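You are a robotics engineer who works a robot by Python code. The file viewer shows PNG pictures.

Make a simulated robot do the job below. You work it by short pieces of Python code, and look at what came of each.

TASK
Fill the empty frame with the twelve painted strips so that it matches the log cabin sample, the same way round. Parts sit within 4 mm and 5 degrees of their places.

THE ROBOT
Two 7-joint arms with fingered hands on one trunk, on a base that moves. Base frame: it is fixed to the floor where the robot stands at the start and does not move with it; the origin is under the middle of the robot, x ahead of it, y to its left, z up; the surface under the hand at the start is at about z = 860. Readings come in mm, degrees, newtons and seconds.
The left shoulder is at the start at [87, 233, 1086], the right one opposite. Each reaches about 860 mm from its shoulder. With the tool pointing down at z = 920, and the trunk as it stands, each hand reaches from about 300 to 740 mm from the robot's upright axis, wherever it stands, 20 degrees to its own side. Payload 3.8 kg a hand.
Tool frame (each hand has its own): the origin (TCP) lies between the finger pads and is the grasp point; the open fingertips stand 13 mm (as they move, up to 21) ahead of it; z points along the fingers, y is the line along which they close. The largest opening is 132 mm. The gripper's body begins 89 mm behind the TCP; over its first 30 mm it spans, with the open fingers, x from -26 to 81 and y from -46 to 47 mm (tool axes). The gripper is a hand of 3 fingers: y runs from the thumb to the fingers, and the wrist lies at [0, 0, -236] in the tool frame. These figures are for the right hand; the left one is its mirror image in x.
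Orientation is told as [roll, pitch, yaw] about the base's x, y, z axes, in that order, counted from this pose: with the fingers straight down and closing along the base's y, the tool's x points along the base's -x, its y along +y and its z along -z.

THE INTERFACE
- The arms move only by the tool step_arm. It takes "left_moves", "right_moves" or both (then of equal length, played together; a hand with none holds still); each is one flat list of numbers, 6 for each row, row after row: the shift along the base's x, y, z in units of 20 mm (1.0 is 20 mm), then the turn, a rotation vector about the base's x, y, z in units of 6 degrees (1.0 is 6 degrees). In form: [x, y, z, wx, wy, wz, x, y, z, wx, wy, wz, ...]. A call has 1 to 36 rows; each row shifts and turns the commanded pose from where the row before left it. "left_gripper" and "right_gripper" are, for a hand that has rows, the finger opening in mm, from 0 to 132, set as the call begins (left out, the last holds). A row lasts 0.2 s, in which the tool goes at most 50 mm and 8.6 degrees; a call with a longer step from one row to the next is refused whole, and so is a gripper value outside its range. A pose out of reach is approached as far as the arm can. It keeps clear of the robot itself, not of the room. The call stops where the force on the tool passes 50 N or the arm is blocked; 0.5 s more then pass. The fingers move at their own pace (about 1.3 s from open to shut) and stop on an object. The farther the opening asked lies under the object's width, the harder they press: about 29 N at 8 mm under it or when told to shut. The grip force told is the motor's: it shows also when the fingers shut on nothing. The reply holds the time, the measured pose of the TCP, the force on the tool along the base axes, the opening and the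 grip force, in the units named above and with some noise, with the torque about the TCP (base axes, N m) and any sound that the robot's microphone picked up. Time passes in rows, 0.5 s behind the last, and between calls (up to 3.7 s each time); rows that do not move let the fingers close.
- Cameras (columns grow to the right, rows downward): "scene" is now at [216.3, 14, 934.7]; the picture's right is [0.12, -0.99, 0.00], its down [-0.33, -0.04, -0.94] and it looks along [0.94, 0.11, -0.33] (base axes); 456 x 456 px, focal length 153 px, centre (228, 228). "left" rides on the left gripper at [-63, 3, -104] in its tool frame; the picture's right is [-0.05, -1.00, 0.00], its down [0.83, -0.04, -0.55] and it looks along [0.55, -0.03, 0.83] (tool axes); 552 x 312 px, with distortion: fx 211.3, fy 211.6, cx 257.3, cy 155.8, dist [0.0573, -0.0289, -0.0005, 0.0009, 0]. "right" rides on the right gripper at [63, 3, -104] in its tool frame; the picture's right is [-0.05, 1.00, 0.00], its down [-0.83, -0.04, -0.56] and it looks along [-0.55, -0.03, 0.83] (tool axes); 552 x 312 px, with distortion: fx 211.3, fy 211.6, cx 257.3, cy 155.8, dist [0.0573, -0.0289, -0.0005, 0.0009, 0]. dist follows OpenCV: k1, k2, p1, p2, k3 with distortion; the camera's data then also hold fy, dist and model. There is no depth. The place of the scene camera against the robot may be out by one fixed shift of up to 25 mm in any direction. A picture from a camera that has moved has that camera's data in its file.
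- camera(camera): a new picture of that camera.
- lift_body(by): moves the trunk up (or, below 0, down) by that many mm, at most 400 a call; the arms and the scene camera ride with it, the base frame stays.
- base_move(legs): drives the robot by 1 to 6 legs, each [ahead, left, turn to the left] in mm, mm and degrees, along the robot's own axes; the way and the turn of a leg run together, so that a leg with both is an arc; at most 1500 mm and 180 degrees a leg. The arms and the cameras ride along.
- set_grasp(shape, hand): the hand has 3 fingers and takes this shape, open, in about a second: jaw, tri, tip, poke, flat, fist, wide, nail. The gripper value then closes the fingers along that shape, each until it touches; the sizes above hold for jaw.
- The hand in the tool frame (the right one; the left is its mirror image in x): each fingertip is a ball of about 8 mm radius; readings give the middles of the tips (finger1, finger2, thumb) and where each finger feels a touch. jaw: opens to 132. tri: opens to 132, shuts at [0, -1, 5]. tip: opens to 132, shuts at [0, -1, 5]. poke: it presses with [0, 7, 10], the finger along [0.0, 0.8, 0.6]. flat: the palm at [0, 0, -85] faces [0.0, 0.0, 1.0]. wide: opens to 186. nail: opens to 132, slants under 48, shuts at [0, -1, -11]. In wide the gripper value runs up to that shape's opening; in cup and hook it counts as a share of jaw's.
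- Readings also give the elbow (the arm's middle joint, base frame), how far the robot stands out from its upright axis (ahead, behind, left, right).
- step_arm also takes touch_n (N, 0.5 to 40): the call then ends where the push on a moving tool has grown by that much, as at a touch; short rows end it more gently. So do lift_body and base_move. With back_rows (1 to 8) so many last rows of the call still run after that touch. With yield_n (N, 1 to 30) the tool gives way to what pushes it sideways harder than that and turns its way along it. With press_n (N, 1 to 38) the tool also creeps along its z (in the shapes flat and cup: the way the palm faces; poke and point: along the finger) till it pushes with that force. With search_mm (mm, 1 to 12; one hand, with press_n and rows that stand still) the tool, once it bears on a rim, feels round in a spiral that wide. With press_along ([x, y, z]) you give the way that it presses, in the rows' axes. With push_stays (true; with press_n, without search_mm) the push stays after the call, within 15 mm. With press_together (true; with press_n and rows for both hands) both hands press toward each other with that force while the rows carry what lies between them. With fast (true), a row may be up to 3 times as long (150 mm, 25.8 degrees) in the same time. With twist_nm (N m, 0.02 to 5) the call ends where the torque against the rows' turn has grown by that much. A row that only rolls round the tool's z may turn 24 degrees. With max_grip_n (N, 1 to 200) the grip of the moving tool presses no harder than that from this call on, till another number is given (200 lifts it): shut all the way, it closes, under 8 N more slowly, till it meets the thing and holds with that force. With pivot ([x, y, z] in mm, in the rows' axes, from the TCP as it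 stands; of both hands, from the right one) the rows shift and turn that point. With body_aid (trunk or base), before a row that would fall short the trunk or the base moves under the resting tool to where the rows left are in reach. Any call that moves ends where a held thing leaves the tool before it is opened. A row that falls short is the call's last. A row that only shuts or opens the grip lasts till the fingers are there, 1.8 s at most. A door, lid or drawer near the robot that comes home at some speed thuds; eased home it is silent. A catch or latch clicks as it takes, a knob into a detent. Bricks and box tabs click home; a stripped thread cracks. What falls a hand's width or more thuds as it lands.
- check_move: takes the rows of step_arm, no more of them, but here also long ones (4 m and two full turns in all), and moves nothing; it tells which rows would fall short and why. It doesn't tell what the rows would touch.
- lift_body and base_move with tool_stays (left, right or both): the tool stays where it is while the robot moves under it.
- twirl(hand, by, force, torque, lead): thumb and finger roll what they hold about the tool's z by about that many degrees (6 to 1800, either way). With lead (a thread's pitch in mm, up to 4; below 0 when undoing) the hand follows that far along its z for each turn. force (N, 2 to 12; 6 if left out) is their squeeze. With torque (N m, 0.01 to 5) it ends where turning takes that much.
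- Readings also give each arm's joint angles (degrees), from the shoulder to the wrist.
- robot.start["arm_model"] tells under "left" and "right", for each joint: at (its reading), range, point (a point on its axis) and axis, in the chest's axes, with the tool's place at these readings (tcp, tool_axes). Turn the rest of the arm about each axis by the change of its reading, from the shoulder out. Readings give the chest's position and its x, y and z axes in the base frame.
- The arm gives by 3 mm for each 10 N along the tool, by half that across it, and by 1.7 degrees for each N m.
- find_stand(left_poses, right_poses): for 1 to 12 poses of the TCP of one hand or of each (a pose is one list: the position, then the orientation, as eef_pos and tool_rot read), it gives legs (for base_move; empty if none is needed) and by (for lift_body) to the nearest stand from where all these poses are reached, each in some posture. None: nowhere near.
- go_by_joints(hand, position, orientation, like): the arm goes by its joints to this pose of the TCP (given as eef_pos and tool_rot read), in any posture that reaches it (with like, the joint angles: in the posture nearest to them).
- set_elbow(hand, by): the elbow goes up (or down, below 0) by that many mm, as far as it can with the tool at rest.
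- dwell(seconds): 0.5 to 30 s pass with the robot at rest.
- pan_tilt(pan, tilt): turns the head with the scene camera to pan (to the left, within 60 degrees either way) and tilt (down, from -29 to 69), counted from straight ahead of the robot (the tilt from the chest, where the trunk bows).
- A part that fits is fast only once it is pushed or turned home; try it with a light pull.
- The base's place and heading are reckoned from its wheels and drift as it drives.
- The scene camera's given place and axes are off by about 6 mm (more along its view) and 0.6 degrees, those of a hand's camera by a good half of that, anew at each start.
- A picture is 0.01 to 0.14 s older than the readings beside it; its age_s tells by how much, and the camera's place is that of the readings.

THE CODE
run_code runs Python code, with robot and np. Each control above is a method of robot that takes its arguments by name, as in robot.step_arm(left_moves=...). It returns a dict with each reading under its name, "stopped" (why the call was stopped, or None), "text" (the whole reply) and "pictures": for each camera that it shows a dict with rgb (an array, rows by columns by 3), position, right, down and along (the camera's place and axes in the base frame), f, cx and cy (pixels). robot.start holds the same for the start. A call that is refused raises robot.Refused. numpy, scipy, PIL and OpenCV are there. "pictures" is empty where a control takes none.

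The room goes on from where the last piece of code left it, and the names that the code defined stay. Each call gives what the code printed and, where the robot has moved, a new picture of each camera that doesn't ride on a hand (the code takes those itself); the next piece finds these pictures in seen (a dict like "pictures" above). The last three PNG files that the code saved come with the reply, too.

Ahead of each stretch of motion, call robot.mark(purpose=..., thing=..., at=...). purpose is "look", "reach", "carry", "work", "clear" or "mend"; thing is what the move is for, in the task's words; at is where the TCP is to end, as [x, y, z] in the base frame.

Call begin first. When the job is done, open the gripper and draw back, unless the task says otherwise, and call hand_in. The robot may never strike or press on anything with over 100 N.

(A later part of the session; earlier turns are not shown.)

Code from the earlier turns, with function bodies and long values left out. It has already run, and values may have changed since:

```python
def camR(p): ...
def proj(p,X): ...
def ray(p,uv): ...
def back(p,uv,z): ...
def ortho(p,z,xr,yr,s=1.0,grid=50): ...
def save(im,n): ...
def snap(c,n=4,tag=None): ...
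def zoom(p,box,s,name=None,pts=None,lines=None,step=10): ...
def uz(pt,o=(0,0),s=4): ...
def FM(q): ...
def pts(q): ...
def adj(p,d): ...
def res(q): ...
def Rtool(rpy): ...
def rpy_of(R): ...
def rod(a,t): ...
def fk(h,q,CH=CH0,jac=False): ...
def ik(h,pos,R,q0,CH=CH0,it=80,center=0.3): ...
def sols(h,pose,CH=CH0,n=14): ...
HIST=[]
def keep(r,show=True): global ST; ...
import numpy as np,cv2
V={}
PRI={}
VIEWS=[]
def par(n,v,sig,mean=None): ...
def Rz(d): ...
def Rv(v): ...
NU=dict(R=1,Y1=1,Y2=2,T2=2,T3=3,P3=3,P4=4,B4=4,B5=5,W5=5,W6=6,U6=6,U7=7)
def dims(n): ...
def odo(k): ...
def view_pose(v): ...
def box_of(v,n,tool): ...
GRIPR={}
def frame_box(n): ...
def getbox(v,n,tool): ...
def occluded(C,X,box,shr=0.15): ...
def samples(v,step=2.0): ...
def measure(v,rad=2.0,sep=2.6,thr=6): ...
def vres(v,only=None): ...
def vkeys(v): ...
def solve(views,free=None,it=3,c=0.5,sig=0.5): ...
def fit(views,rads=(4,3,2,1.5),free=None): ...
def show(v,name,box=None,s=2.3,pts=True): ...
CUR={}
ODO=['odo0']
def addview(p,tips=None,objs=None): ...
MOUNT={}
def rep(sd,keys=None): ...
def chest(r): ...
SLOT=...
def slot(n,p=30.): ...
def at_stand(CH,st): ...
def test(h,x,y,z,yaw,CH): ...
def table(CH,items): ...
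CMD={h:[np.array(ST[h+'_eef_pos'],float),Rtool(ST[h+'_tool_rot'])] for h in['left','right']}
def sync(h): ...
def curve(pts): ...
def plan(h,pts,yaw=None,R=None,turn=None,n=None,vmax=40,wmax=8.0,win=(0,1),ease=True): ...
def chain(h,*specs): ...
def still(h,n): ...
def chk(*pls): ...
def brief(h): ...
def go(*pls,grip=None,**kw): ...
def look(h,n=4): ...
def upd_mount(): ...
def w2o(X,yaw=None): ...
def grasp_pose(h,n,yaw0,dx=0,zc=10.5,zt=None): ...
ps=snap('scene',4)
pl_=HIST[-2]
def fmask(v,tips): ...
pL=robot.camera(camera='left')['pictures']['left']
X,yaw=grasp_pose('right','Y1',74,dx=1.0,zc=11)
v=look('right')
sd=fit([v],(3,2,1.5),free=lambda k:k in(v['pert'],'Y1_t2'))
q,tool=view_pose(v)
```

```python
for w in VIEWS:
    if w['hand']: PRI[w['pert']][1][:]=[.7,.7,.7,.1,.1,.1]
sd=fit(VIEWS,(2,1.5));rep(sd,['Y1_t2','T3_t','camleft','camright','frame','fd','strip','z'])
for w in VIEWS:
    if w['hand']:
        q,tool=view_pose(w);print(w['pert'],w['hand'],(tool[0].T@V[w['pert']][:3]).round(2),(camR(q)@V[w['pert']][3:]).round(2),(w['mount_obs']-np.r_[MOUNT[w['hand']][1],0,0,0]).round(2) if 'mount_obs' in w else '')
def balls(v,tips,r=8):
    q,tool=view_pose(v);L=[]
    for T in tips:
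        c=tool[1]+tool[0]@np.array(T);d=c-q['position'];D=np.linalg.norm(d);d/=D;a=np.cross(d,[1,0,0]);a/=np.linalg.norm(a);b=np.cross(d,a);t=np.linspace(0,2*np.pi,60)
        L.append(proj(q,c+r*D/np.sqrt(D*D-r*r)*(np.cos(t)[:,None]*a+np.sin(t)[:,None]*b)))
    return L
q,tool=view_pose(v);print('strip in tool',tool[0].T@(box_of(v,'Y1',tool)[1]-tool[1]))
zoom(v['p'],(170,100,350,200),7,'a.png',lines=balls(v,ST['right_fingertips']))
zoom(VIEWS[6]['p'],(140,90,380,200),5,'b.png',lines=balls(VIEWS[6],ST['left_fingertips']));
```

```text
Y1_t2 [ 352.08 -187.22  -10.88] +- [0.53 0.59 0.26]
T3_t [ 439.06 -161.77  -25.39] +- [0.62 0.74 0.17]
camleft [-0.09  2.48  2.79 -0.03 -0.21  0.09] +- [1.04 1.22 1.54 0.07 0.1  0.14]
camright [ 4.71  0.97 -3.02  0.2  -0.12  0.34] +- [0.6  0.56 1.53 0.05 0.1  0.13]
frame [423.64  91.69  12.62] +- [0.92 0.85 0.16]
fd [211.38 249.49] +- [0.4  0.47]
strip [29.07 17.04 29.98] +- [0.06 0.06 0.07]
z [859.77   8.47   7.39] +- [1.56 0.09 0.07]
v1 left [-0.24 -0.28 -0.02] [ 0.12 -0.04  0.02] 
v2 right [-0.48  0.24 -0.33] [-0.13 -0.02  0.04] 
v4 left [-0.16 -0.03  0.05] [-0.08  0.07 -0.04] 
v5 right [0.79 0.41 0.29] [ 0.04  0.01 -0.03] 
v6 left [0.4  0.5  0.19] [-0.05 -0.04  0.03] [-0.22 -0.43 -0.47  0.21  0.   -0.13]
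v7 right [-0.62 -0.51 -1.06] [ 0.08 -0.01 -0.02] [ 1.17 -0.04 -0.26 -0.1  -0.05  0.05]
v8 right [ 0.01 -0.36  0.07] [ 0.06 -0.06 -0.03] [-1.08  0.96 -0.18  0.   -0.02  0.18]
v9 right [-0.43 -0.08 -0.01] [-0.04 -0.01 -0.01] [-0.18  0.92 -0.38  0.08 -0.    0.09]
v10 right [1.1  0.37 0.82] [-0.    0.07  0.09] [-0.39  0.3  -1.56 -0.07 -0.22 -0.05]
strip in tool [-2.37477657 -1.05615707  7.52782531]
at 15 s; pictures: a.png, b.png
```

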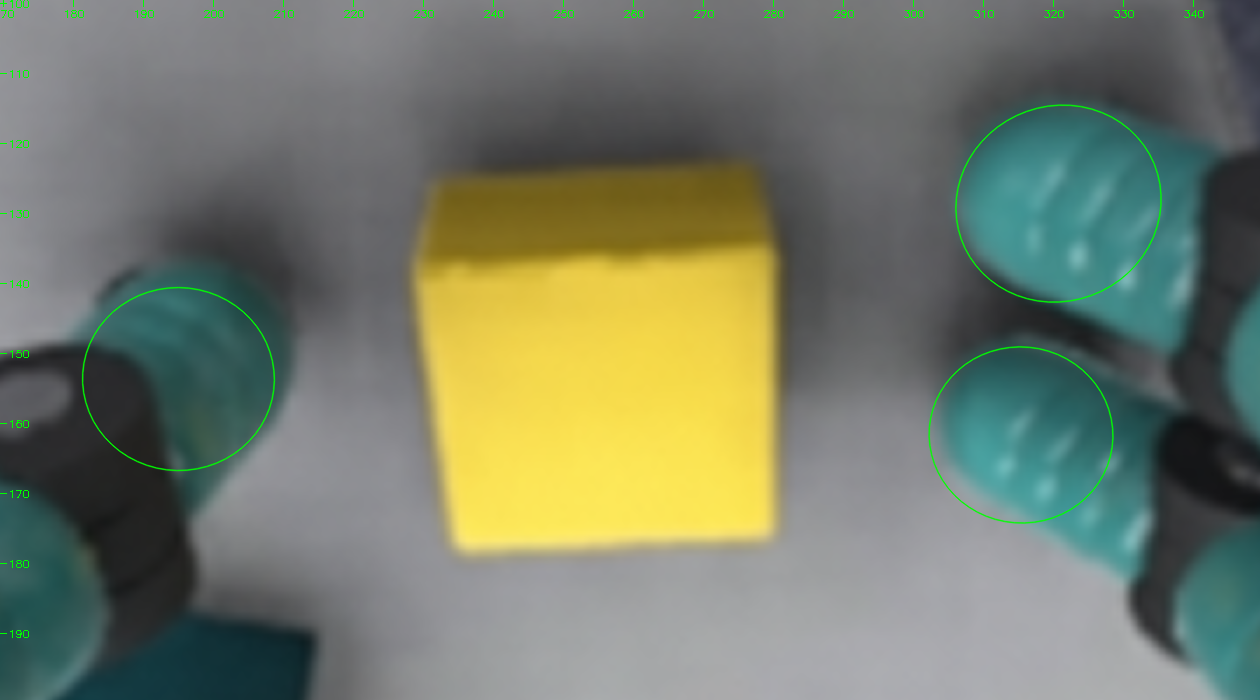

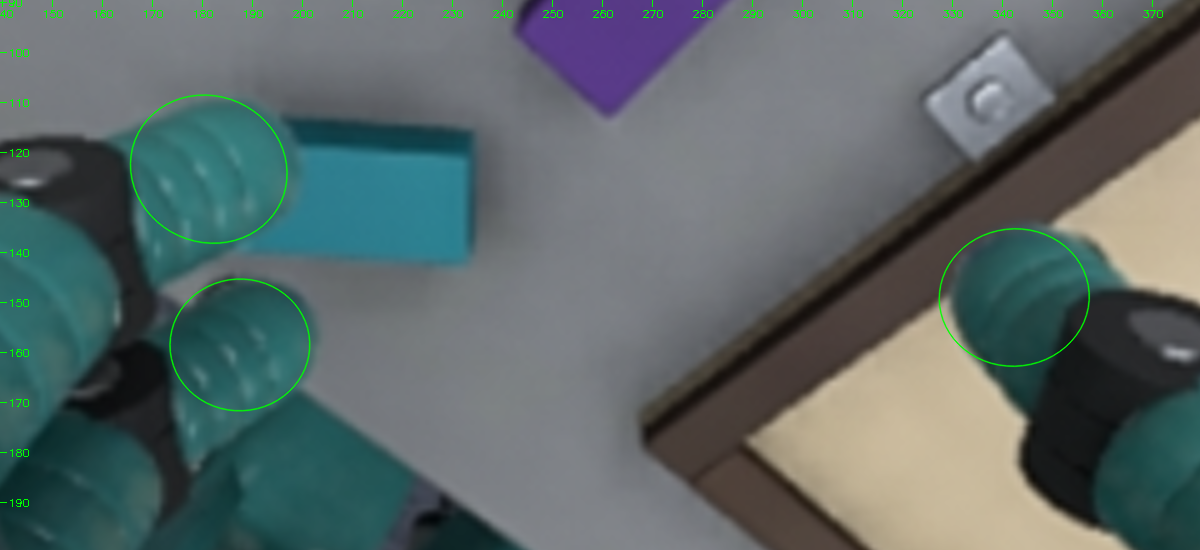

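```python
def in_tool(v,n):
    q,tool=view_pose(v);R,t,hh=box_of(v,n,tool);return tool[0].T@(t-tool[1]),tool[0].T@R
d=CMD['right'][1]@np.array([-2.2,0,0])
robot.mark(purpose='reach',thing='small yellow square',at=(CMD['right'][0]+d).round(1).tolist())
go(plan('right',[CMD['right'][0]+d],n=1))
go(still('right',1),grip=0,max_grip_n=10)
def to_hand(h,n,v):
    # the strip is now held: its pose in the tool frame becomes the unknown
    t,R=in_tool(v,n);key=n+'_h%d'%len(VIEWS)+h;GRIPR[key]=R
    par(key,np.r_[t,0,0,0],[2,2,.5,1.5,1.5,3]);CUR[n]=('hand',key);return key
v=look('right');sd=fit([v],(3,2,1.5),free=lambda k:k in(v['pert'],'Y1_t2'));rep(sd)
t,R=in_tool(v,'Y1');print('strip in tool',t,np.degrees(np.arctan2(R[1,0],R[0,0])))
show(v,'b.png',(140,60,400,260),4.5);
```

```text
right t 15.0 stop None pos [349.8, -186.5, 874.7] rot [0.2, 0.1, 79.2] cmd-err [-1.7  0.2 -0.6] F [0.4, -0.5, -0.2] w 57.5 gf 0.0 
   tips [[11.9, 37.1, 5.1], [-11.3, 36.3, 5.2], [0.0, -38.2, 3.8]] q [93.9, 66.3, -97.7, 126.1, -95.7, 66.1, 90.2]
   * right joints allow a turn about the tool's z of: [80.0, -260.0]
right t 17.0 stop None pos [349.8, -186.7, 874.9] rot [0.2, 0.1, 79.2] cmd-err [-1.7 -0.  -0.4] F [-0.1, -0.1, -0.5] w 24.7 gf 9.9 
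   tips [[11.9, 20.7, 4.8], [-12.3, 20.9, 4.8], [0.0, -22.0, 3.9]] q [94.0, 66.3, -97.7, 126.1, -95.7, 66.1, 90.2]
   * right_touch: [[12.0, 14.5, 5.5], [-12.9, 15.6, 5.6], [-0.7, -15.1, 3.8]]
   * right joints allow a turn about the tool's z of: [80.0, -260.0]
mount obs [  63.19    0.86 -103.09   -0.     -0.12   -0.02]
Y1_t2 [ 350.93 -187.02  -10.43] +- [0.17 0.13 0.41]
v11 [-0.49 -0.68  0.37  0.1   0.    0.  ] +- [0.17 0.12 0.13 0.04 0.04 0.05]
strip in tool [0.06271506 0.69681498 7.45041614] -90.4197273030806
at 17 s; pictures: scene, b.png
```

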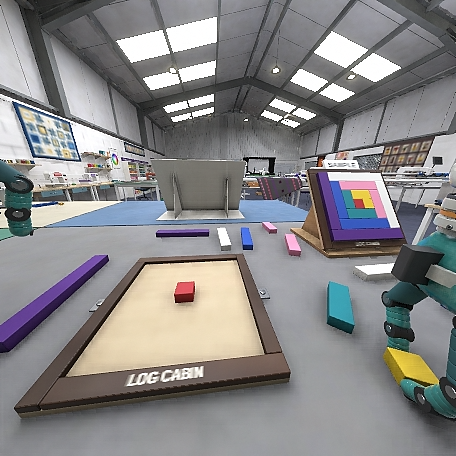

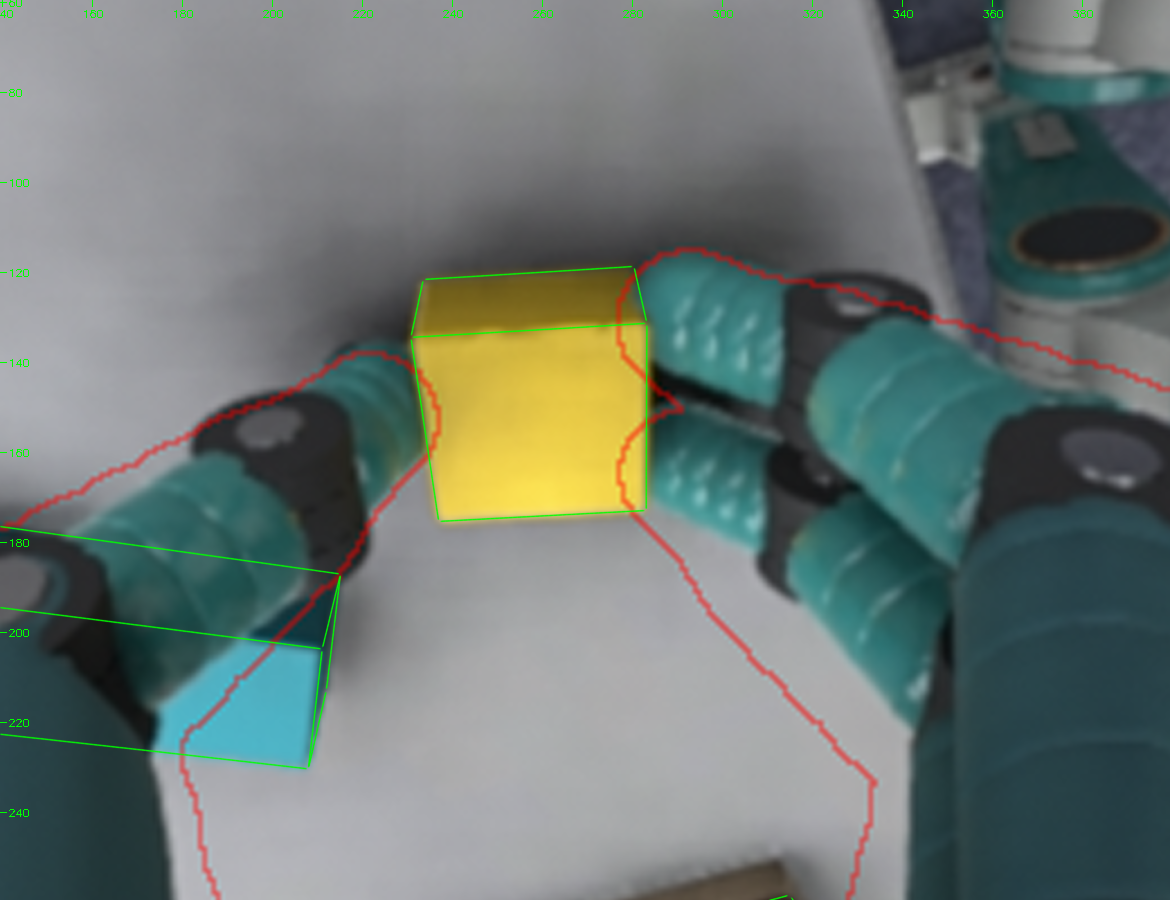

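```python
to_hand('right','Y1',v)
def held_rel(n):
    key=CUR[n][1];g=V[key];return g[:3].copy(),Rv(g[3:])@GRIPR[key]
def slot_off(n,off):
    # off = (outward, along) in mm
    g=slot(n);a,b,o=SLOT[n];th=V['frame'][2]
    outv=np.array([np.sign(a),0,0]) if o==90 else np.array([0,np.sign(b),0]);al=np.array([0,1,0]) if o==90 else np.array([1,0,0])
    return np.r_[g[:2],0]+Rz(th)@(off[0]*outv+off[1]*al),g[2]
def zfloor(): return V['z'][0]+V['z'][1]
def place_pose(n,yaw0,dz,off=(0,0)):
    t,R=held_rel(n);c,ang=slot_off(n,off);c[2]=zfloor()+V['strip'][1]/2+dz
    Rw=Rtool([0,0,yaw0])@R;a=np.degrees(np.arctan2(Rw[1,0],Rw[0,0]));per=90 if NU[n]==1 else 180
    yaw=yaw0+(ang-a+per/2)%per-per/2
    return w2o(c-Rtool([0,0,yaw])@t,yaw)
def held_err(v,n,off=(0,0)):
    q,tool=view_pose(v);R,t,hh=box_of(v,n,tool);c,ang=slot_off(n,off);c[2]=zfloor()+V['strip'][1]/2
    per=90 if NU[n]==1 else 180
    return t-c,(np.degrees(np.arctan2(R[1,0],R[0,0]))-ang+per/2)%per-per/2,R
def local(v,n=None,k=1,rads=(3,2,1.5)):
    vs=[w for w in VIEWS[-k:]] if k>1 else [v]
    keys={v['pert']}|({v['objs'][n][1]} if n else set())
    return fit([v],rads,free=lambda x:x in keys)
def report(v,n,off=(0,0)):
    e,a,R=held_err(v,n,off);ef=Rz(-V['frame'][2])@e
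    print(n,'err (a,b,z)',ef.round(2),'yaw',round(a,2),'tilt',np.degrees(R[2,:2]).round(2),'in hand',V[v['objs'][n][1]].round(2));return e,a
X,yaw=place_pose('Y1',103,23,(2.5,0));print(X,yaw)
p0=CMD['right'][0]
pl=plan('right',[p0+[0,0,55],X+[0,0,25],X],yaw=yaw,win=(.15,.9))
if chk(pl):
    robot.mark(purpose='carry',thing='small yellow square',at=X.round(1).tolist())
    go(pl)
    v=look('right');rep(local(v,'Y1'));report(v,'Y1')
    show(v,'a.png');show(v,'b.png',(180,100,340,240),6)
```

```text
[431.40403527  60.18759426 907.20687591] 102.19831766547892
11 rows: every row is in reach
right t 19.6 stop None pos [431.4, 60.2, 908.3] rot [0.1, 0.0, 102.4] cmd-err [-0.   0.   1.1] F [0.2, 0.2, 0.7] w 24.4 gf 9.6 
   tips [[12.2, 20.1, 5.3], [-12.3, 20.9, 4.8], [0.0, -22.0, 3.9]] q [103.7, 23.3, -90.0, 83.9, -81.8, 74.5, 67.8]
   * right_touch: [[11.5, 15.2, 4.8], [-12.4, 15.3, 4.6], [0.2, -14.7, 4.2]]
   * right joints allow a turn about the tool's z of: [140.0, -240.0]
mount obs [  64.35    4.6  -103.39    0.12    0.13    0.18]
Y1_h12right [ 0.03  0.57  7.45  0.03 -1.89  0.6 ] +- [0.22 0.15 0.33 1.04 0.42 0.54]
v12 [ 1.91  0.82  0.06  0.08 -0.1  -0.01] +- [0.1  0.09 0.07 0.03 0.03 0.04]
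Y1 err (a,b,z) [ 0.08 -2.71 24.81] yaw -0.48 tilt [-0.06  1.84] in hand [ 0.03  0.57  7.45  0.03 -1.89  0.6 ]
at 20 s; pictures: scene, a.png, b.png
```

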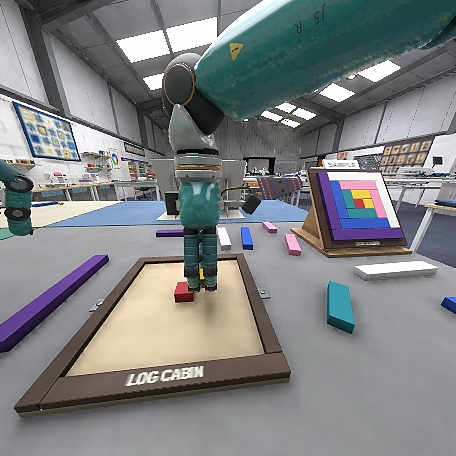

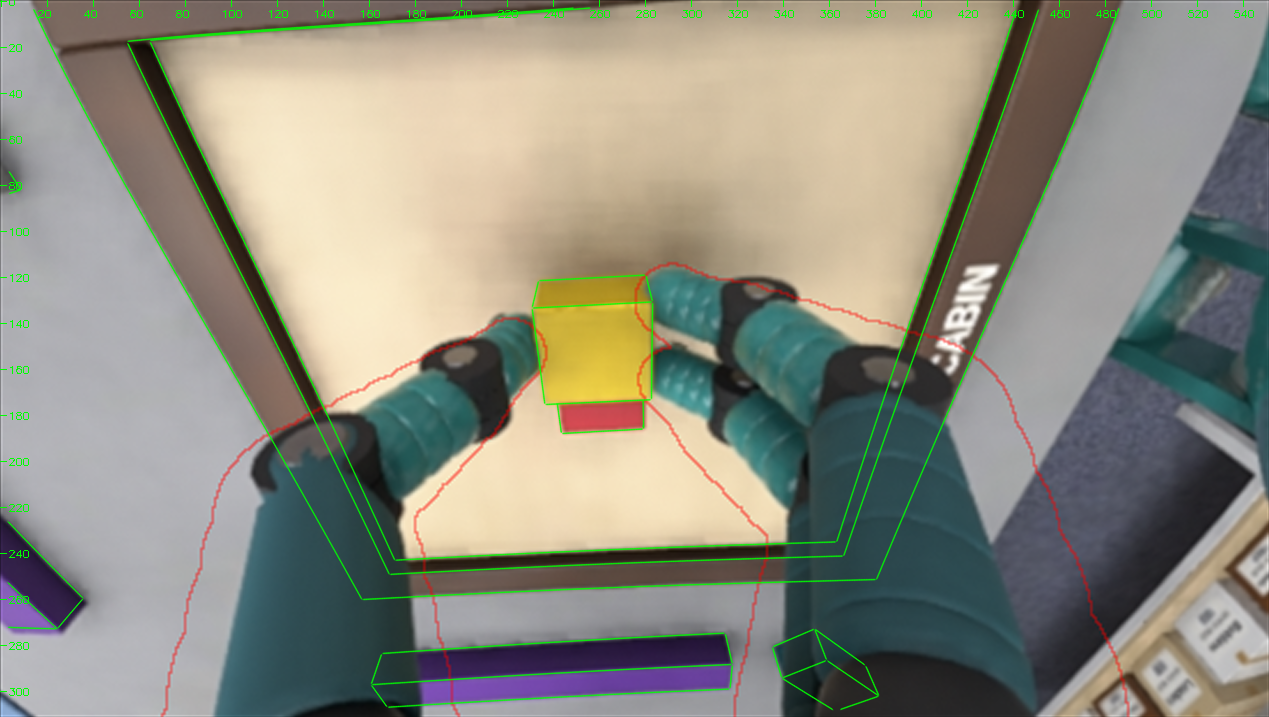

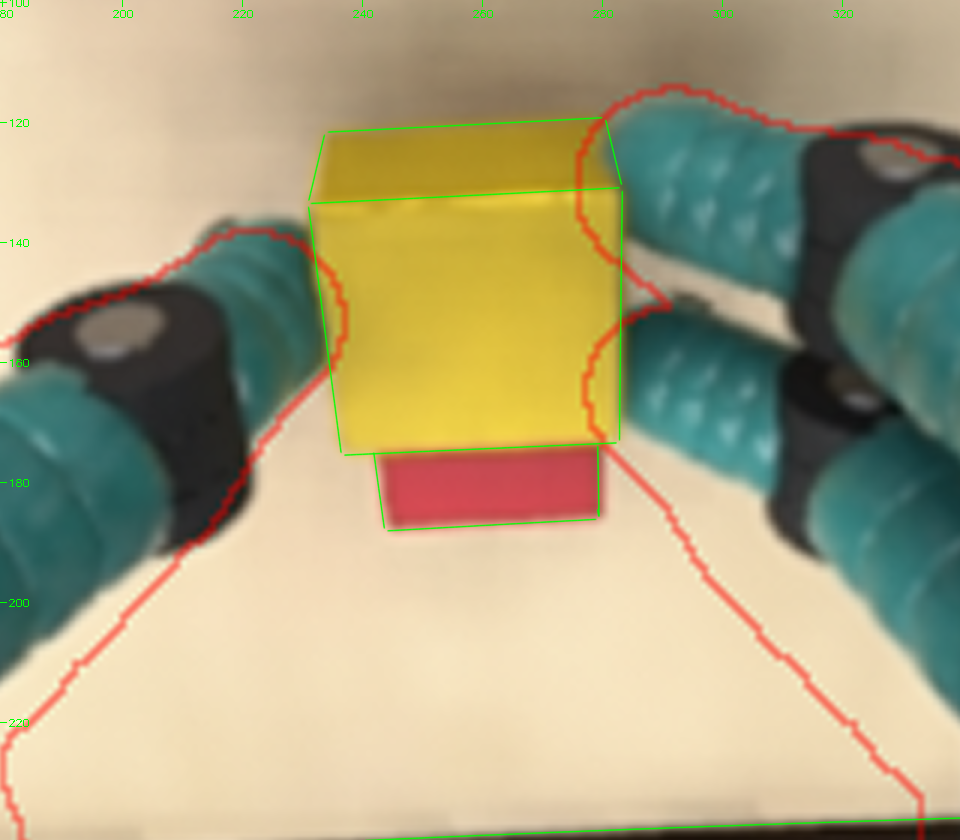

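```python
par('Y1_t3',V['Y1_t2'],[30,30,20]);VIEWS[11]['objs']['Y1']=('table','Y1_t3');V['Y1_t2'][:]=[352.08,-187.22,-10.88]
upd_mount()
import time;t0=time.time()
sd=fit(VIEWS,(2,1.5));rep(sd,['R_f','camleft','camright','frame','fd','strip','z','v12']);print(time.time()-t0)
e,a=report(v,'Y1')
def correct(h,v,n,dz,off=(0,0),**kw):
    # relative move that brings the held strip to its slot + off, dz above the floor
    e,a,R=held_err(v,n,off);q,tool=view_pose(v);Rb,tb,_=box_of(v,n,tool)
    newt=tb-e+[0,0,dz]+Rz(-a)@(tool[1]-tb);d=odo(ODO[-1])[0].T@(newt-tool[1])
    return CMD[h][0]+d,Rz(-a)@CMD[h][1]
X,R=correct('right',v,'Y1',3,(1.2,0));print(X)
robot.mark(purpose='carry',thing='small yellow square',at=(X-[0,0,3]).round(1).tolist())
go(plan('right',[X],R=R,n=5,ease=False),touch_n=2.5)
v=look('right');rep(local(v,'Y1'));report(v,'Y1')
show(v,'b.png',(180,100,340,240),6);
```

```text
R_f [422.38  91.26  13.23] +- [0.63 0.64 0.5 ]
camleft [ 1.66  2.86  3.61 -0.04 -0.08 -0.1 ] +- [0.83 0.92 0.8  0.07 0.08 0.11]
camright [ 4.98  0.7  -2.33  0.15 -0.01  0.13] +- [0.53 0.49 0.64 0.04 0.07 0.09]
frame [422.2   91.    12.86] +- [0.63 0.64 0.11]
fd [210.89 248.88] +- [0.32 0.38]
strip [28.99 16.96 29.87] +- [0.05 0.05 0.06]
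z [859.66   8.39   7.36] +- [0.66 0.09 0.06]
v12 [ 0.7   0.54  0.11  0.03 -0.03 -0.  ] +- [0.34 0.32 0.23 0.05 0.06 0.05]
18.100192070007324
Y1 err (a,b,z) [ 0.32 -2.7  24.75] yaw -0.49 tilt [-0.1   1.86] in hand [ 0.26  0.51  7.38  0.06 -1.94  0.37]
[430.75797727  61.58002473 885.45914064]
right t 21.0 stop None pos [430.4, 61.6, 886.4] rot [0.1, 0.1, 102.6] cmd-err [-0.4  0.   0.9] F [-0.3, 0.2, -0.2] w 24.4 gf 9.9 
   tips [[12.2, 20.1, 5.3], [-12.3, 20.9, 4.8], [0.0, -22.0, 3.9]] q [101.9, 22.0, -91.3, 82.8, -83.5, 72.9, 67.4]
   * right_touch: [[12.7, 15.0, 5.3], [-11.9, 15.5, 5.5], [0.1, -15.3, 4.5]]
   * right joints allow a turn about the tool's z of: [140.0, -240.0]
mount obs [  65.28    2.33 -104.08    0.06    0.22   -0.08]
Y1_h12right [ 0.3   0.48  7.35  0.15 -1.58 -0.04] +- [0.21 0.16 0.39 1.15 0.53 0.52]
v13 [-0.31  0.49 -1.04  0.02  0.08 -0.05] +- [0.06 0.07 0.04 0.02 0.03 0.04]
Y1 err (a,b,z) [ 0.8  -1.81  2.49] yaw 0.33 tilt [-0.04  1.47] in hand [ 0.3   0.48  7.35  0.15 -1.58 -0.04]
at 21 s; pictures: scene, b.png
```

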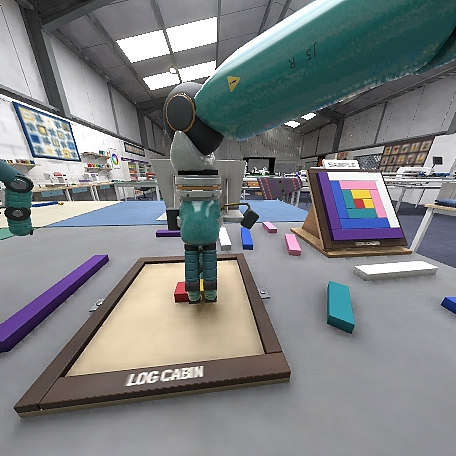

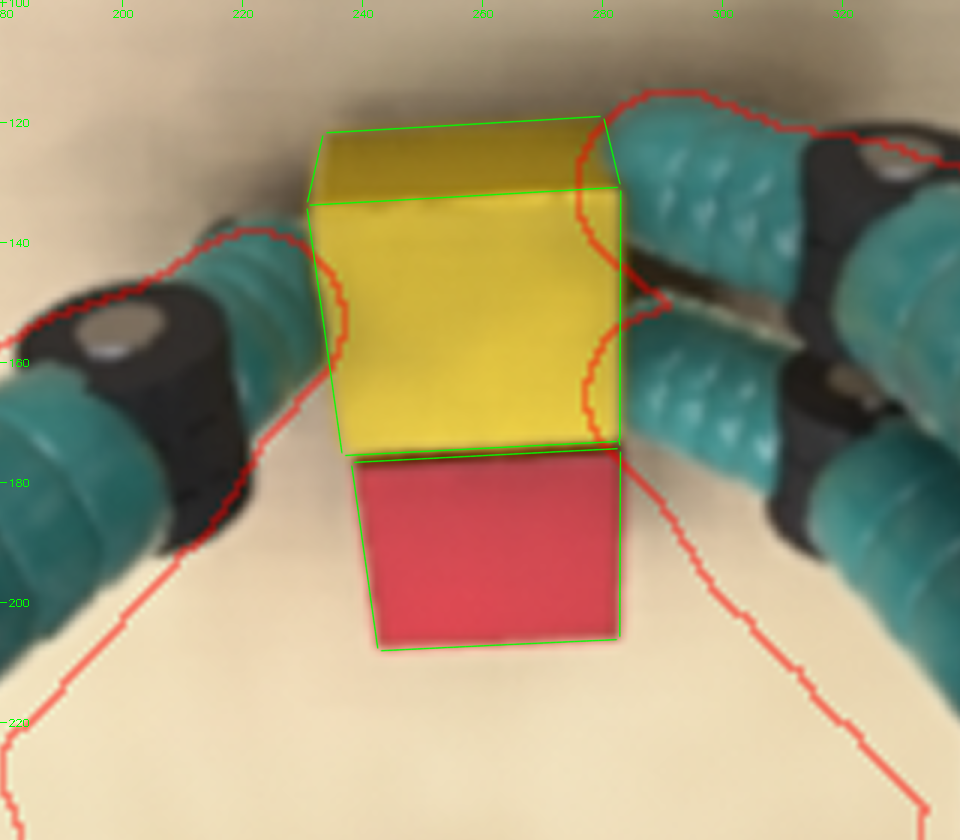

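```python
def slot(n,p=None):
    p=p or V['strip'][2];x,y,th=V['frame'];a,b,o=SLOT[n];c=Rz(th)@[a*p,b*p,0];return np.array([x+c[0],y+c[1],th+o])
X,R=correct('right',v,'Y1',-0.4,(0,0));print(X)
p0=CMD['right'][0]
go(plan('right',[[X[0],X[1],p0[2]-0.7],X],R=R,n=3,ease=False),touch_n=3)
v=look('right');rep(local(v,'Y1'));report(v,'Y1')
show(v,'b.png',(180,100,340,240),6);
```

```text
[429.54718118  63.29249363 882.57200192]
right t 22.4 stop stopped in row 3 (right hand): the force on the tool changed by as much as was asked; the commanded pose now lies on the row's line, as far along as the tool got pos [430.9, 63.0, 882.7] rot [0.1, 0.1, 102.2] cmd-err [ 1.4 -0.3  0.1] F [0.0, -1.3, 0.3] w 24.4 gf 10.1 
   tips [[12.2, 20.1, 5.3], [-12.3, 20.9, 4.8], [0.0, -22.0, 3.9]] q [101.7, 21.5, -91.4, 82.6, -83.6, 72.7, 68.0]
   * right_touch: [[12.0, 15.7, 5.0], [-12.6, 15.0, 4.7], [0.3, -14.9, 4.0]]
   * right joints allow a turn about the tool's z of: [100.0, -240.0]
   * stopped in row 3 (right hand): the force on the tool changed by as much as was asked; the commanded pose now lies on the row's line, as far along as the tool got
mount obs [  63.93    3.94 -104.38    0.01    0.12    0.04]
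Y1_h12right [ 0.36  0.4   7.3   0.16 -1.52 -0.22] +- [0.2  0.16 0.39 1.14 0.48 0.51]
v14 [-0.06  0.16 -0.04 -0.02  0.08 -0.03] +- [0.06 0.08 0.04 0.03 0.03 0.04]
Y1 err (a,b,z) [0.44 0.34 0.19] yaw -0.03 tilt [-0.02  1.42] in hand [ 0.36  0.4   7.3   0.16 -1.52 -0.22]
at 22 s; pictures: scene, b.png
```

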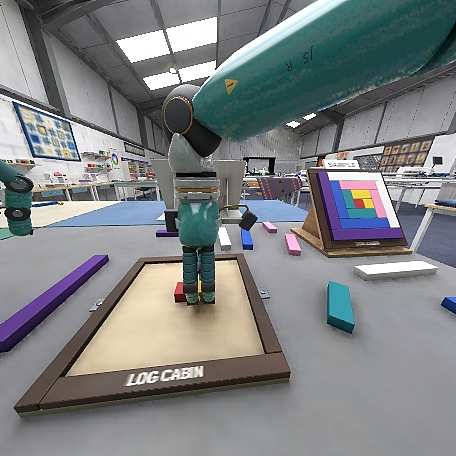

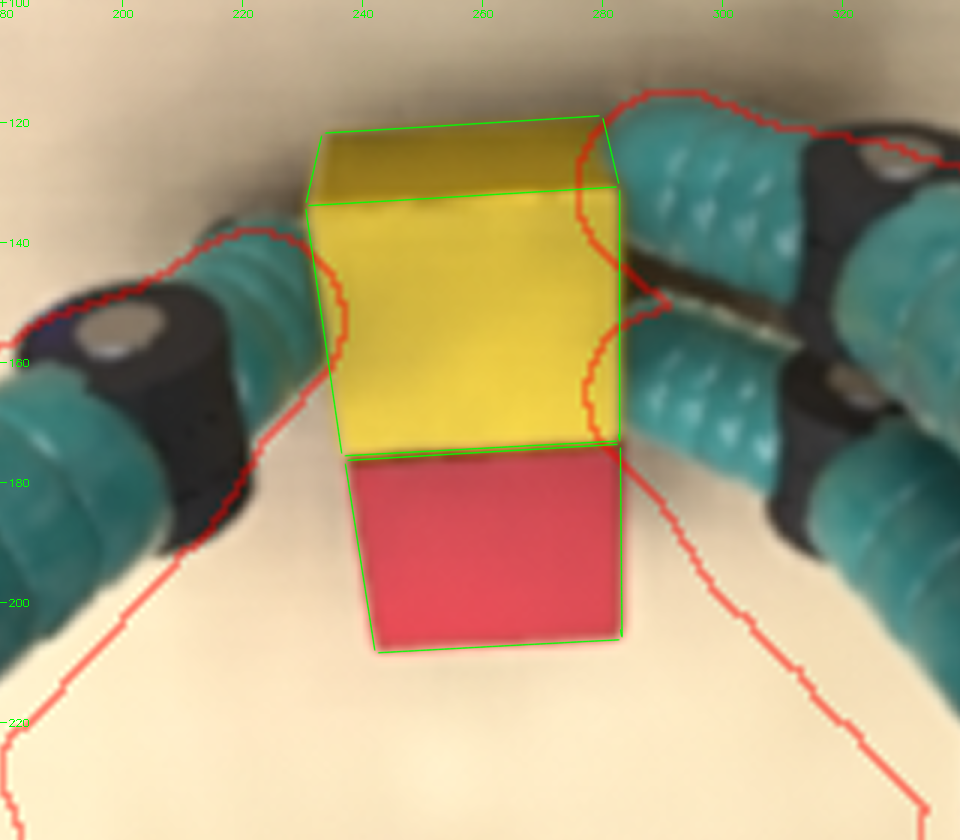

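```python
def go(*pls,grip=None,**kw):
    n=max(len(p['rows']) for p in pls)
    a={p['h']+'_moves':np.vstack([p['rows'],np.zeros((n-len(p['rows']),6))]).ravel().tolist() for p in pls}
    if grip is not None:
        for h,g in (grip.items() if isinstance(grip,dict) else [(pls[0]['h'],grip)]): a[h+'_gripper']=float(g)
    r=keep(robot.step_arm(**a,**kw),False)
    for p in pls:
        h=p['h'];CMD[h]=p['end'];brief(h)
        if r['stopped'] and 'X' in p:
            X=p['X'];D=np.vstack([a_+(b_-a_)*np.linspace(0,1,20)[:,None] for a_,b_ in zip(X[:-1],X[1:])])
            k=np.linalg.norm(D-r[h+'_eef_pos'],axis=1).argmin()
            if np.linalg.norm(D[k]-r[h+'_eef_pos'])<2.5 and abs((rpy_of(p['end'][1])[2]-r[h+'_tool_rot'][2]+180)%360-180)<1: CMD[h]=[D[k],p['end'][1]]
            else: sync(h)
    return r
def cat(*pls): return dict(h=pls[0]['h'],rows=np.vstack([p['rows'] for p in pls]),end=pls[-1]['end'],X=np.vstack([p['X'] for p in pls if 'X' in p]))
def released(n,v):
    q,tool=view_pose(v);R,t,_=box_of(v,n,tool)
    par(n+'_f',[t[0],t[1],np.degrees(np.arctan2(R[1,0],R[0,0]))],[3,3,4]);CUR[n]=('floor',n+'_f')
def placed_report():
    for n in SLOT:
        if CUR[n][0]=='floor':
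            g=V[CUR[n][1]];s_=slot(n);per=90 if NU[n]==1 else 180
            print(n,(Rz(-V['frame'][2])@np.r_[g[:2]-s_[:2],0])[:2].round(2),round((g[2]-s_[2]+per/2)%per-per/2,2),end=' | ')
    print()
CMD['right'][0]=np.array([429.6,63.3,882.9])
released('Y1',v)
p0=CMD['right'][0]
robot.mark(purpose='clear',thing='small yellow square',at=(p0+[0,0,30]).round(1).tolist())
go(cat(still('right',2),plan('right',[p0+[0,0,28]],n=3)),grip=52)
v=look('right');rep(local(v,'Y1'));placed_report();show(v,'a.png',(180,80,340,220),6)
X,yaw=grasp_pose('right','Y2',89,dx=.3,zc=11);print(X,yaw)
p0=CMD['right'][0]
pl=plan('right',[p0+[10,-30,30],X+[5,60,65],X+[0,0,30]],yaw=yaw,vmax=48)
if chk(pl):
    robot.mark(purpose='reach',thing='long yellow strip',at=X.round(1).tolist())
    go(pl,grip=86)
    v=look('right');rep(local(v,'Y2'));print(in_tool(v,'Y2')[0]);show(v,'b.png')
```

```text
right t 24.9 stop None pos [428.3, 63.6, 911.9] rot [0.1, 0.1, 102.2] cmd-err [-1.3  0.3  1. ] F [-0.1, -0.2, 0.2] w 51.2 gf 0.0 
   tips [[12.4, 34.2, 5.8], [-12.1, 34.0, 6.1], [-0.1, -34.4, 3.7]] q [104.0, 22.9, -89.7, 83.9, -81.7, 74.8, 68.2]
   * right joints allow a turn about the tool's z of: [150.0, -240.0]
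mount obs [  64.45    1.49 -103.19   -0.01    0.06    0.09]
Y1_f [429.27  62.34  13.07] +- [0.1  0.12 0.47]
v15 [-1.04 -0.4  -0.46  0.    0.07  0.04] +- [0.07 0.09 0.05 0.02 0.03 0.04]
Y1 [0.52 0.35] 0.21 | 
[ 426.82498849 -475.55063978  875.3       ] 89.11714004836959
16 rows: every row is in reach
right t 28.6 stop None pos [426.2, -476.6, 904.5] rot [0.0, 0.1, 89.4] cmd-err [-0.6 -1.  -0.8] F [0.2, 0.6, 0.6] w 85.1 gf 0.1 
   tips [[11.7, 50.9, 5.6], [-12.5, 51.1, 5.7], [-0.3, -51.9, 3.5]] q [83.9, 91.9, -92.8, 94.3, -78.3, 67.8, 18.0]
   * right joints allow a turn about the tool's z of: [150.0, -190.0]
mount obs [  65.01    2.42 -104.19   -0.05    0.1     0.13]
Y2_t [ 427.55 -475.11   -0.89] +- [0.19 0.17 0.24]
v16 [ 0.27  1.28 -0.02  0.04 -0.06  0.05] +- [0.19 0.19 0.17 0.05 0.06 0.06]
[-1.31201933 -0.91589187 37.55989621]
at 29 s; pictures: scene, a.png, b.png
```

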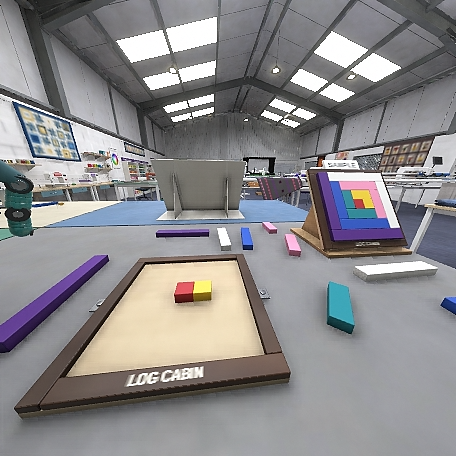

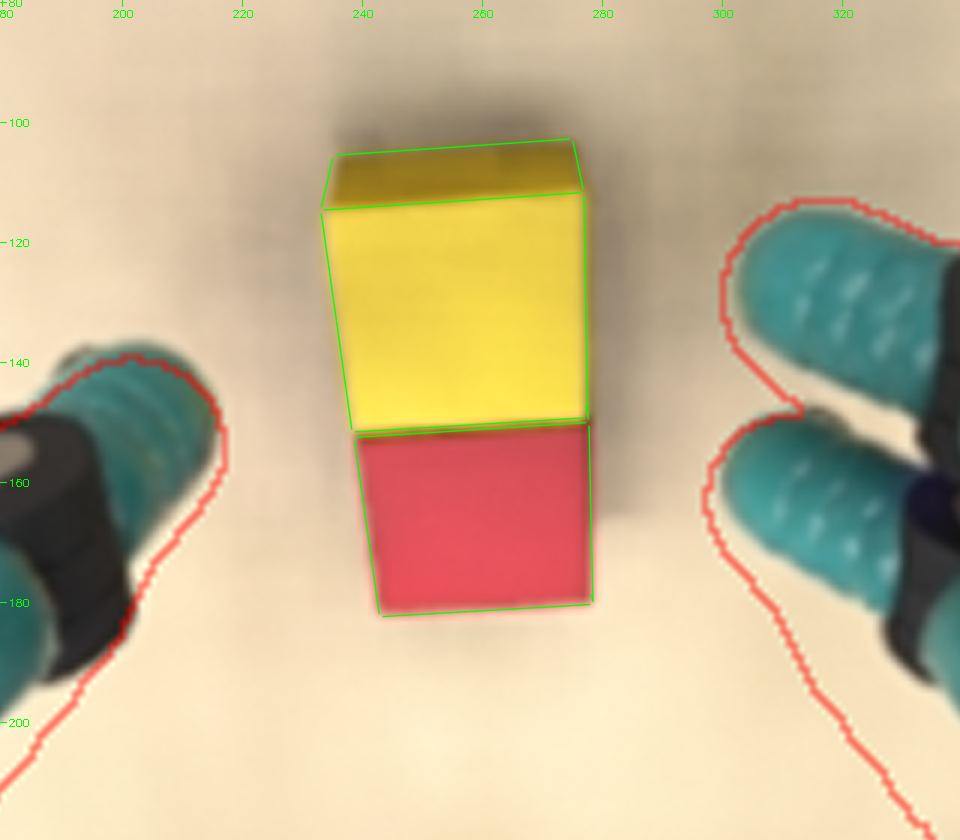

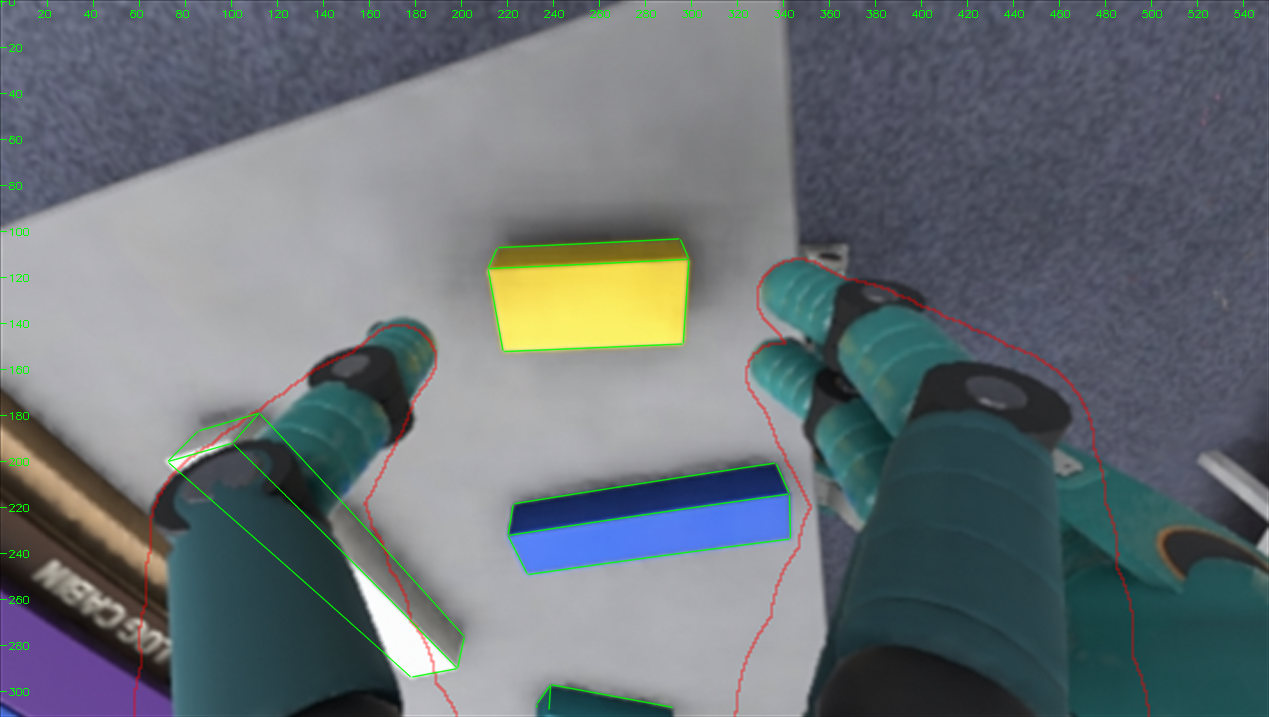

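```python
def descend(h,v,n,tx=-0.4,ty=-0.3,zc=11.0):
    q,tool=view_pose(v);Rb,tb,_=box_of(v,n,tool)
    yaw=rpy_of(tool[0])[2];a=np.degrees(np.arctan2(Rb[1,0],Rb[0,0]));da=(a-yaw+45)%90-45
    newt=tb-Rz(da)@tool[0]@np.array([tx,ty,zc+4.7-V['strip'][1]/2])
    d=odo(ODO[-1])[0].T@(newt-tool[1]);X=CMD[h][0]+d;p0=CMD[h][0]
    print('descend',d.round(1),round(da,1))
    go(plan(h,[[X[0],X[1],p0[2]-0.3*(p0[2]-X[2])],X],R=Rz(da)@CMD[h][1],n=6,ease=False,win=(0,.5)),touch_n=3)
    v=look(h);local(v,n);t,R=in_tool(v,n);print('in tool',t.round(2),round((np.degrees(np.arctan2(R[1,0],R[0,0]))+45)%90-45,2));return v,t
def close(h,n,f=10):
    go(still(h,1),grip=0,max_grip_n=f)
    key=n+'_t%d'%len(VIEWS);par(key,V[CUR[n][1]],[5,5,5]);CUR[n]=('table',key)
    v=look(h);local(v,n);t,R=in_tool(v,n);print('gripped',t.round(2),round((np.degrees(np.arctan2(R[1,0],R[0,0]))+45)%90-45,2));to_hand(h,n,v);return v
v,t=descend('right',v,'Y2')
if ST['stopped'] is None and abs(t[0]+.2)<1.6:
    v=close('right','Y2')
show(v,'a.png',(140,60,400,260),4.5);
```

```text
descend [  0.6   0.9 -30.3] -0.3
right t 30.3 stop None pos [427.6, -473.6, 875.7] rot [0.0, 0.1, 88.9] cmd-err [0.2 1.  0.7] F [0.2, -0.7, -0.1] w 85.1 gf 0.1 
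   tips [[11.7, 50.9, 5.6], [-12.5, 51.1, 5.7], [-0.3, -51.9, 3.5]] q [84.2, 90.0, -97.3, 93.7, -78.8, 63.0, 19.0]
   * right joints allow a turn about the tool's z of: [150.0, -190.0]
mount obs [  64.55    3.06 -103.49   -0.05   -0.05    0.03]
in tool [0.89 0.13 7.22] -0.16
right t 32.5 stop None pos [427.6, -473.4, 874.1] rot [0.0, 0.1, 88.9] cmd-err [ 0.2  1.2 -0.9] F [-0.3, -0.9, 0.7] w 54.3 gf 9.8 
   tips [[11.7, 34.5, 5.0], [-12.4, 34.4, 5.3], [-0.4, -38.3, 3.3]] q [84.1, 90.1, -97.3, 93.8, -78.8, 63.0, 19.0]
   * right_touch: [[10.8, 27.5, 5.0], [-11.8, 28.3, 5.1], [0.9, -31.3, 4.3]]
   * right joints allow a turn about the tool's z of: [150.0, -190.0]
mount obs [  65.78    4.24 -104.29   -0.06    0.02   -0.07]
gripped [ 0.63 -1.03  6.74] -0.34
at 33 s; pictures: scene, a.png
```

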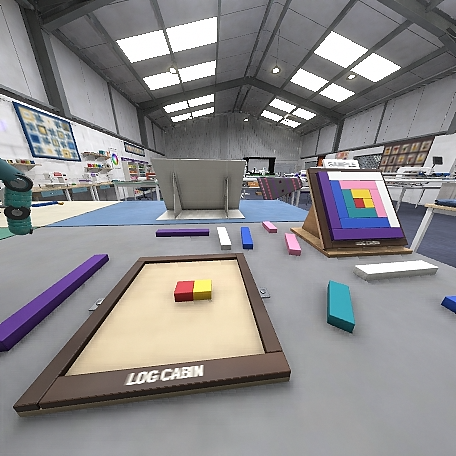

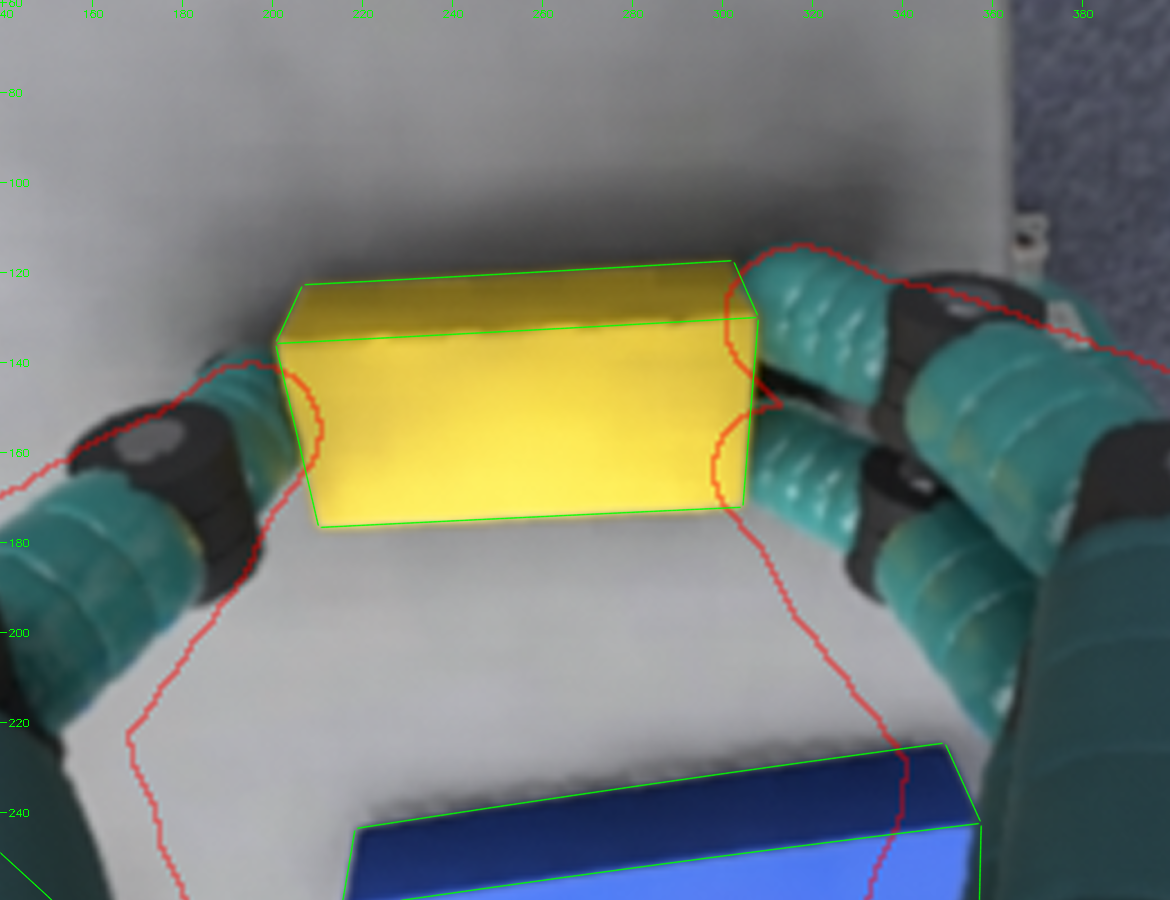

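```python
def carry(h,n,yaw0,turn=None,dz=23,off=(2.5,0),via=None,lift=55,name='',**kw):
    X,yaw=place_pose(n,yaw0,dz,off);p0=CMD[h][0];print('to',X.round(1),round(yaw,1))
    pl=plan(h,[p0+[0,0,lift]]+(via or [])+[X+[0,0,25],X],yaw=yaw,turn=turn,win=kw.pop('win',(.12,.92)),**kw)
    if not chk(pl): return None
    robot.mark(purpose='carry',thing=name,at=(X-[0,0,dz]).round(1).tolist())
    go(pl);v=look(h);local(v,n);report(v,n);return v
def lower(h,v,n,dz=3,off=(1.2,0),rows=5):
    X,R=correct(h,v,n,dz,off);p0=CMD[h][0]
    go(plan(h,[[X[0],X[1],p0[2]-0.25*(p0[2]-X[2])],X],R=R,n=rows,ease=False,win=(0,.4)),touch_n=2.5)
    v=look(h);local(v,n);report(v,n);return v
def setdown(h,v,n,dz=-0.3,off=(0,0)):
    X,R=correct(h,v,n,dz,off);p0=CMD[h][0]
    go(plan(h,[[X[0],X[1],p0[2]-0.25*(p0[2]-X[2])],X],R=R,n=3,ease=False,win=(0,.6)),touch_n=3)
    v=look(h);local(v,n);report(v,n);return v
v=carry('right','Y2',193,turn=104,name='long yellow strip')
if v: show(v,'a.png');show(v,'b.png',(160,90,360,240),6)
```

```text
to [456.7  82.5 906.3] 192.5
21 rows: every row is in reach
right t 37.0 stop None pos [457.8, 82.8, 907.2] rot [-0.1, 0.1, -167.4] cmd-err [1.1 0.3 0.9] F [-0.3, 0.1, -0.4] w 54.7 gf 9.5 
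   tips [[11.7, 34.5, 5.0], [-12.4, 34.4, 5.3], [-0.4, -38.3, 3.3]] q [101.3, 17.7, -86.3, 72.7, -83.8, 78.0, -27.9]
   * right_touch: [[10.9, 28.1, 4.8], [-11.8, 27.7, 4.8], [0.3, -31.1, 3.8]]
   * right joints allow a turn about the tool's z of: [200.0, -140.0]
mount obs [  62.97    4.53 -103.6    -0.07    0.06    0.07]
Y2 err (a,b,z) [ 1.11 -0.64 24.45] yaw 0.13 tilt [0.17 2.11] in hand [ 0.91 -1.14  6.6   0.05 -2.07 -0.04]
at 37 s; pictures: scene, a.png, b.png
```

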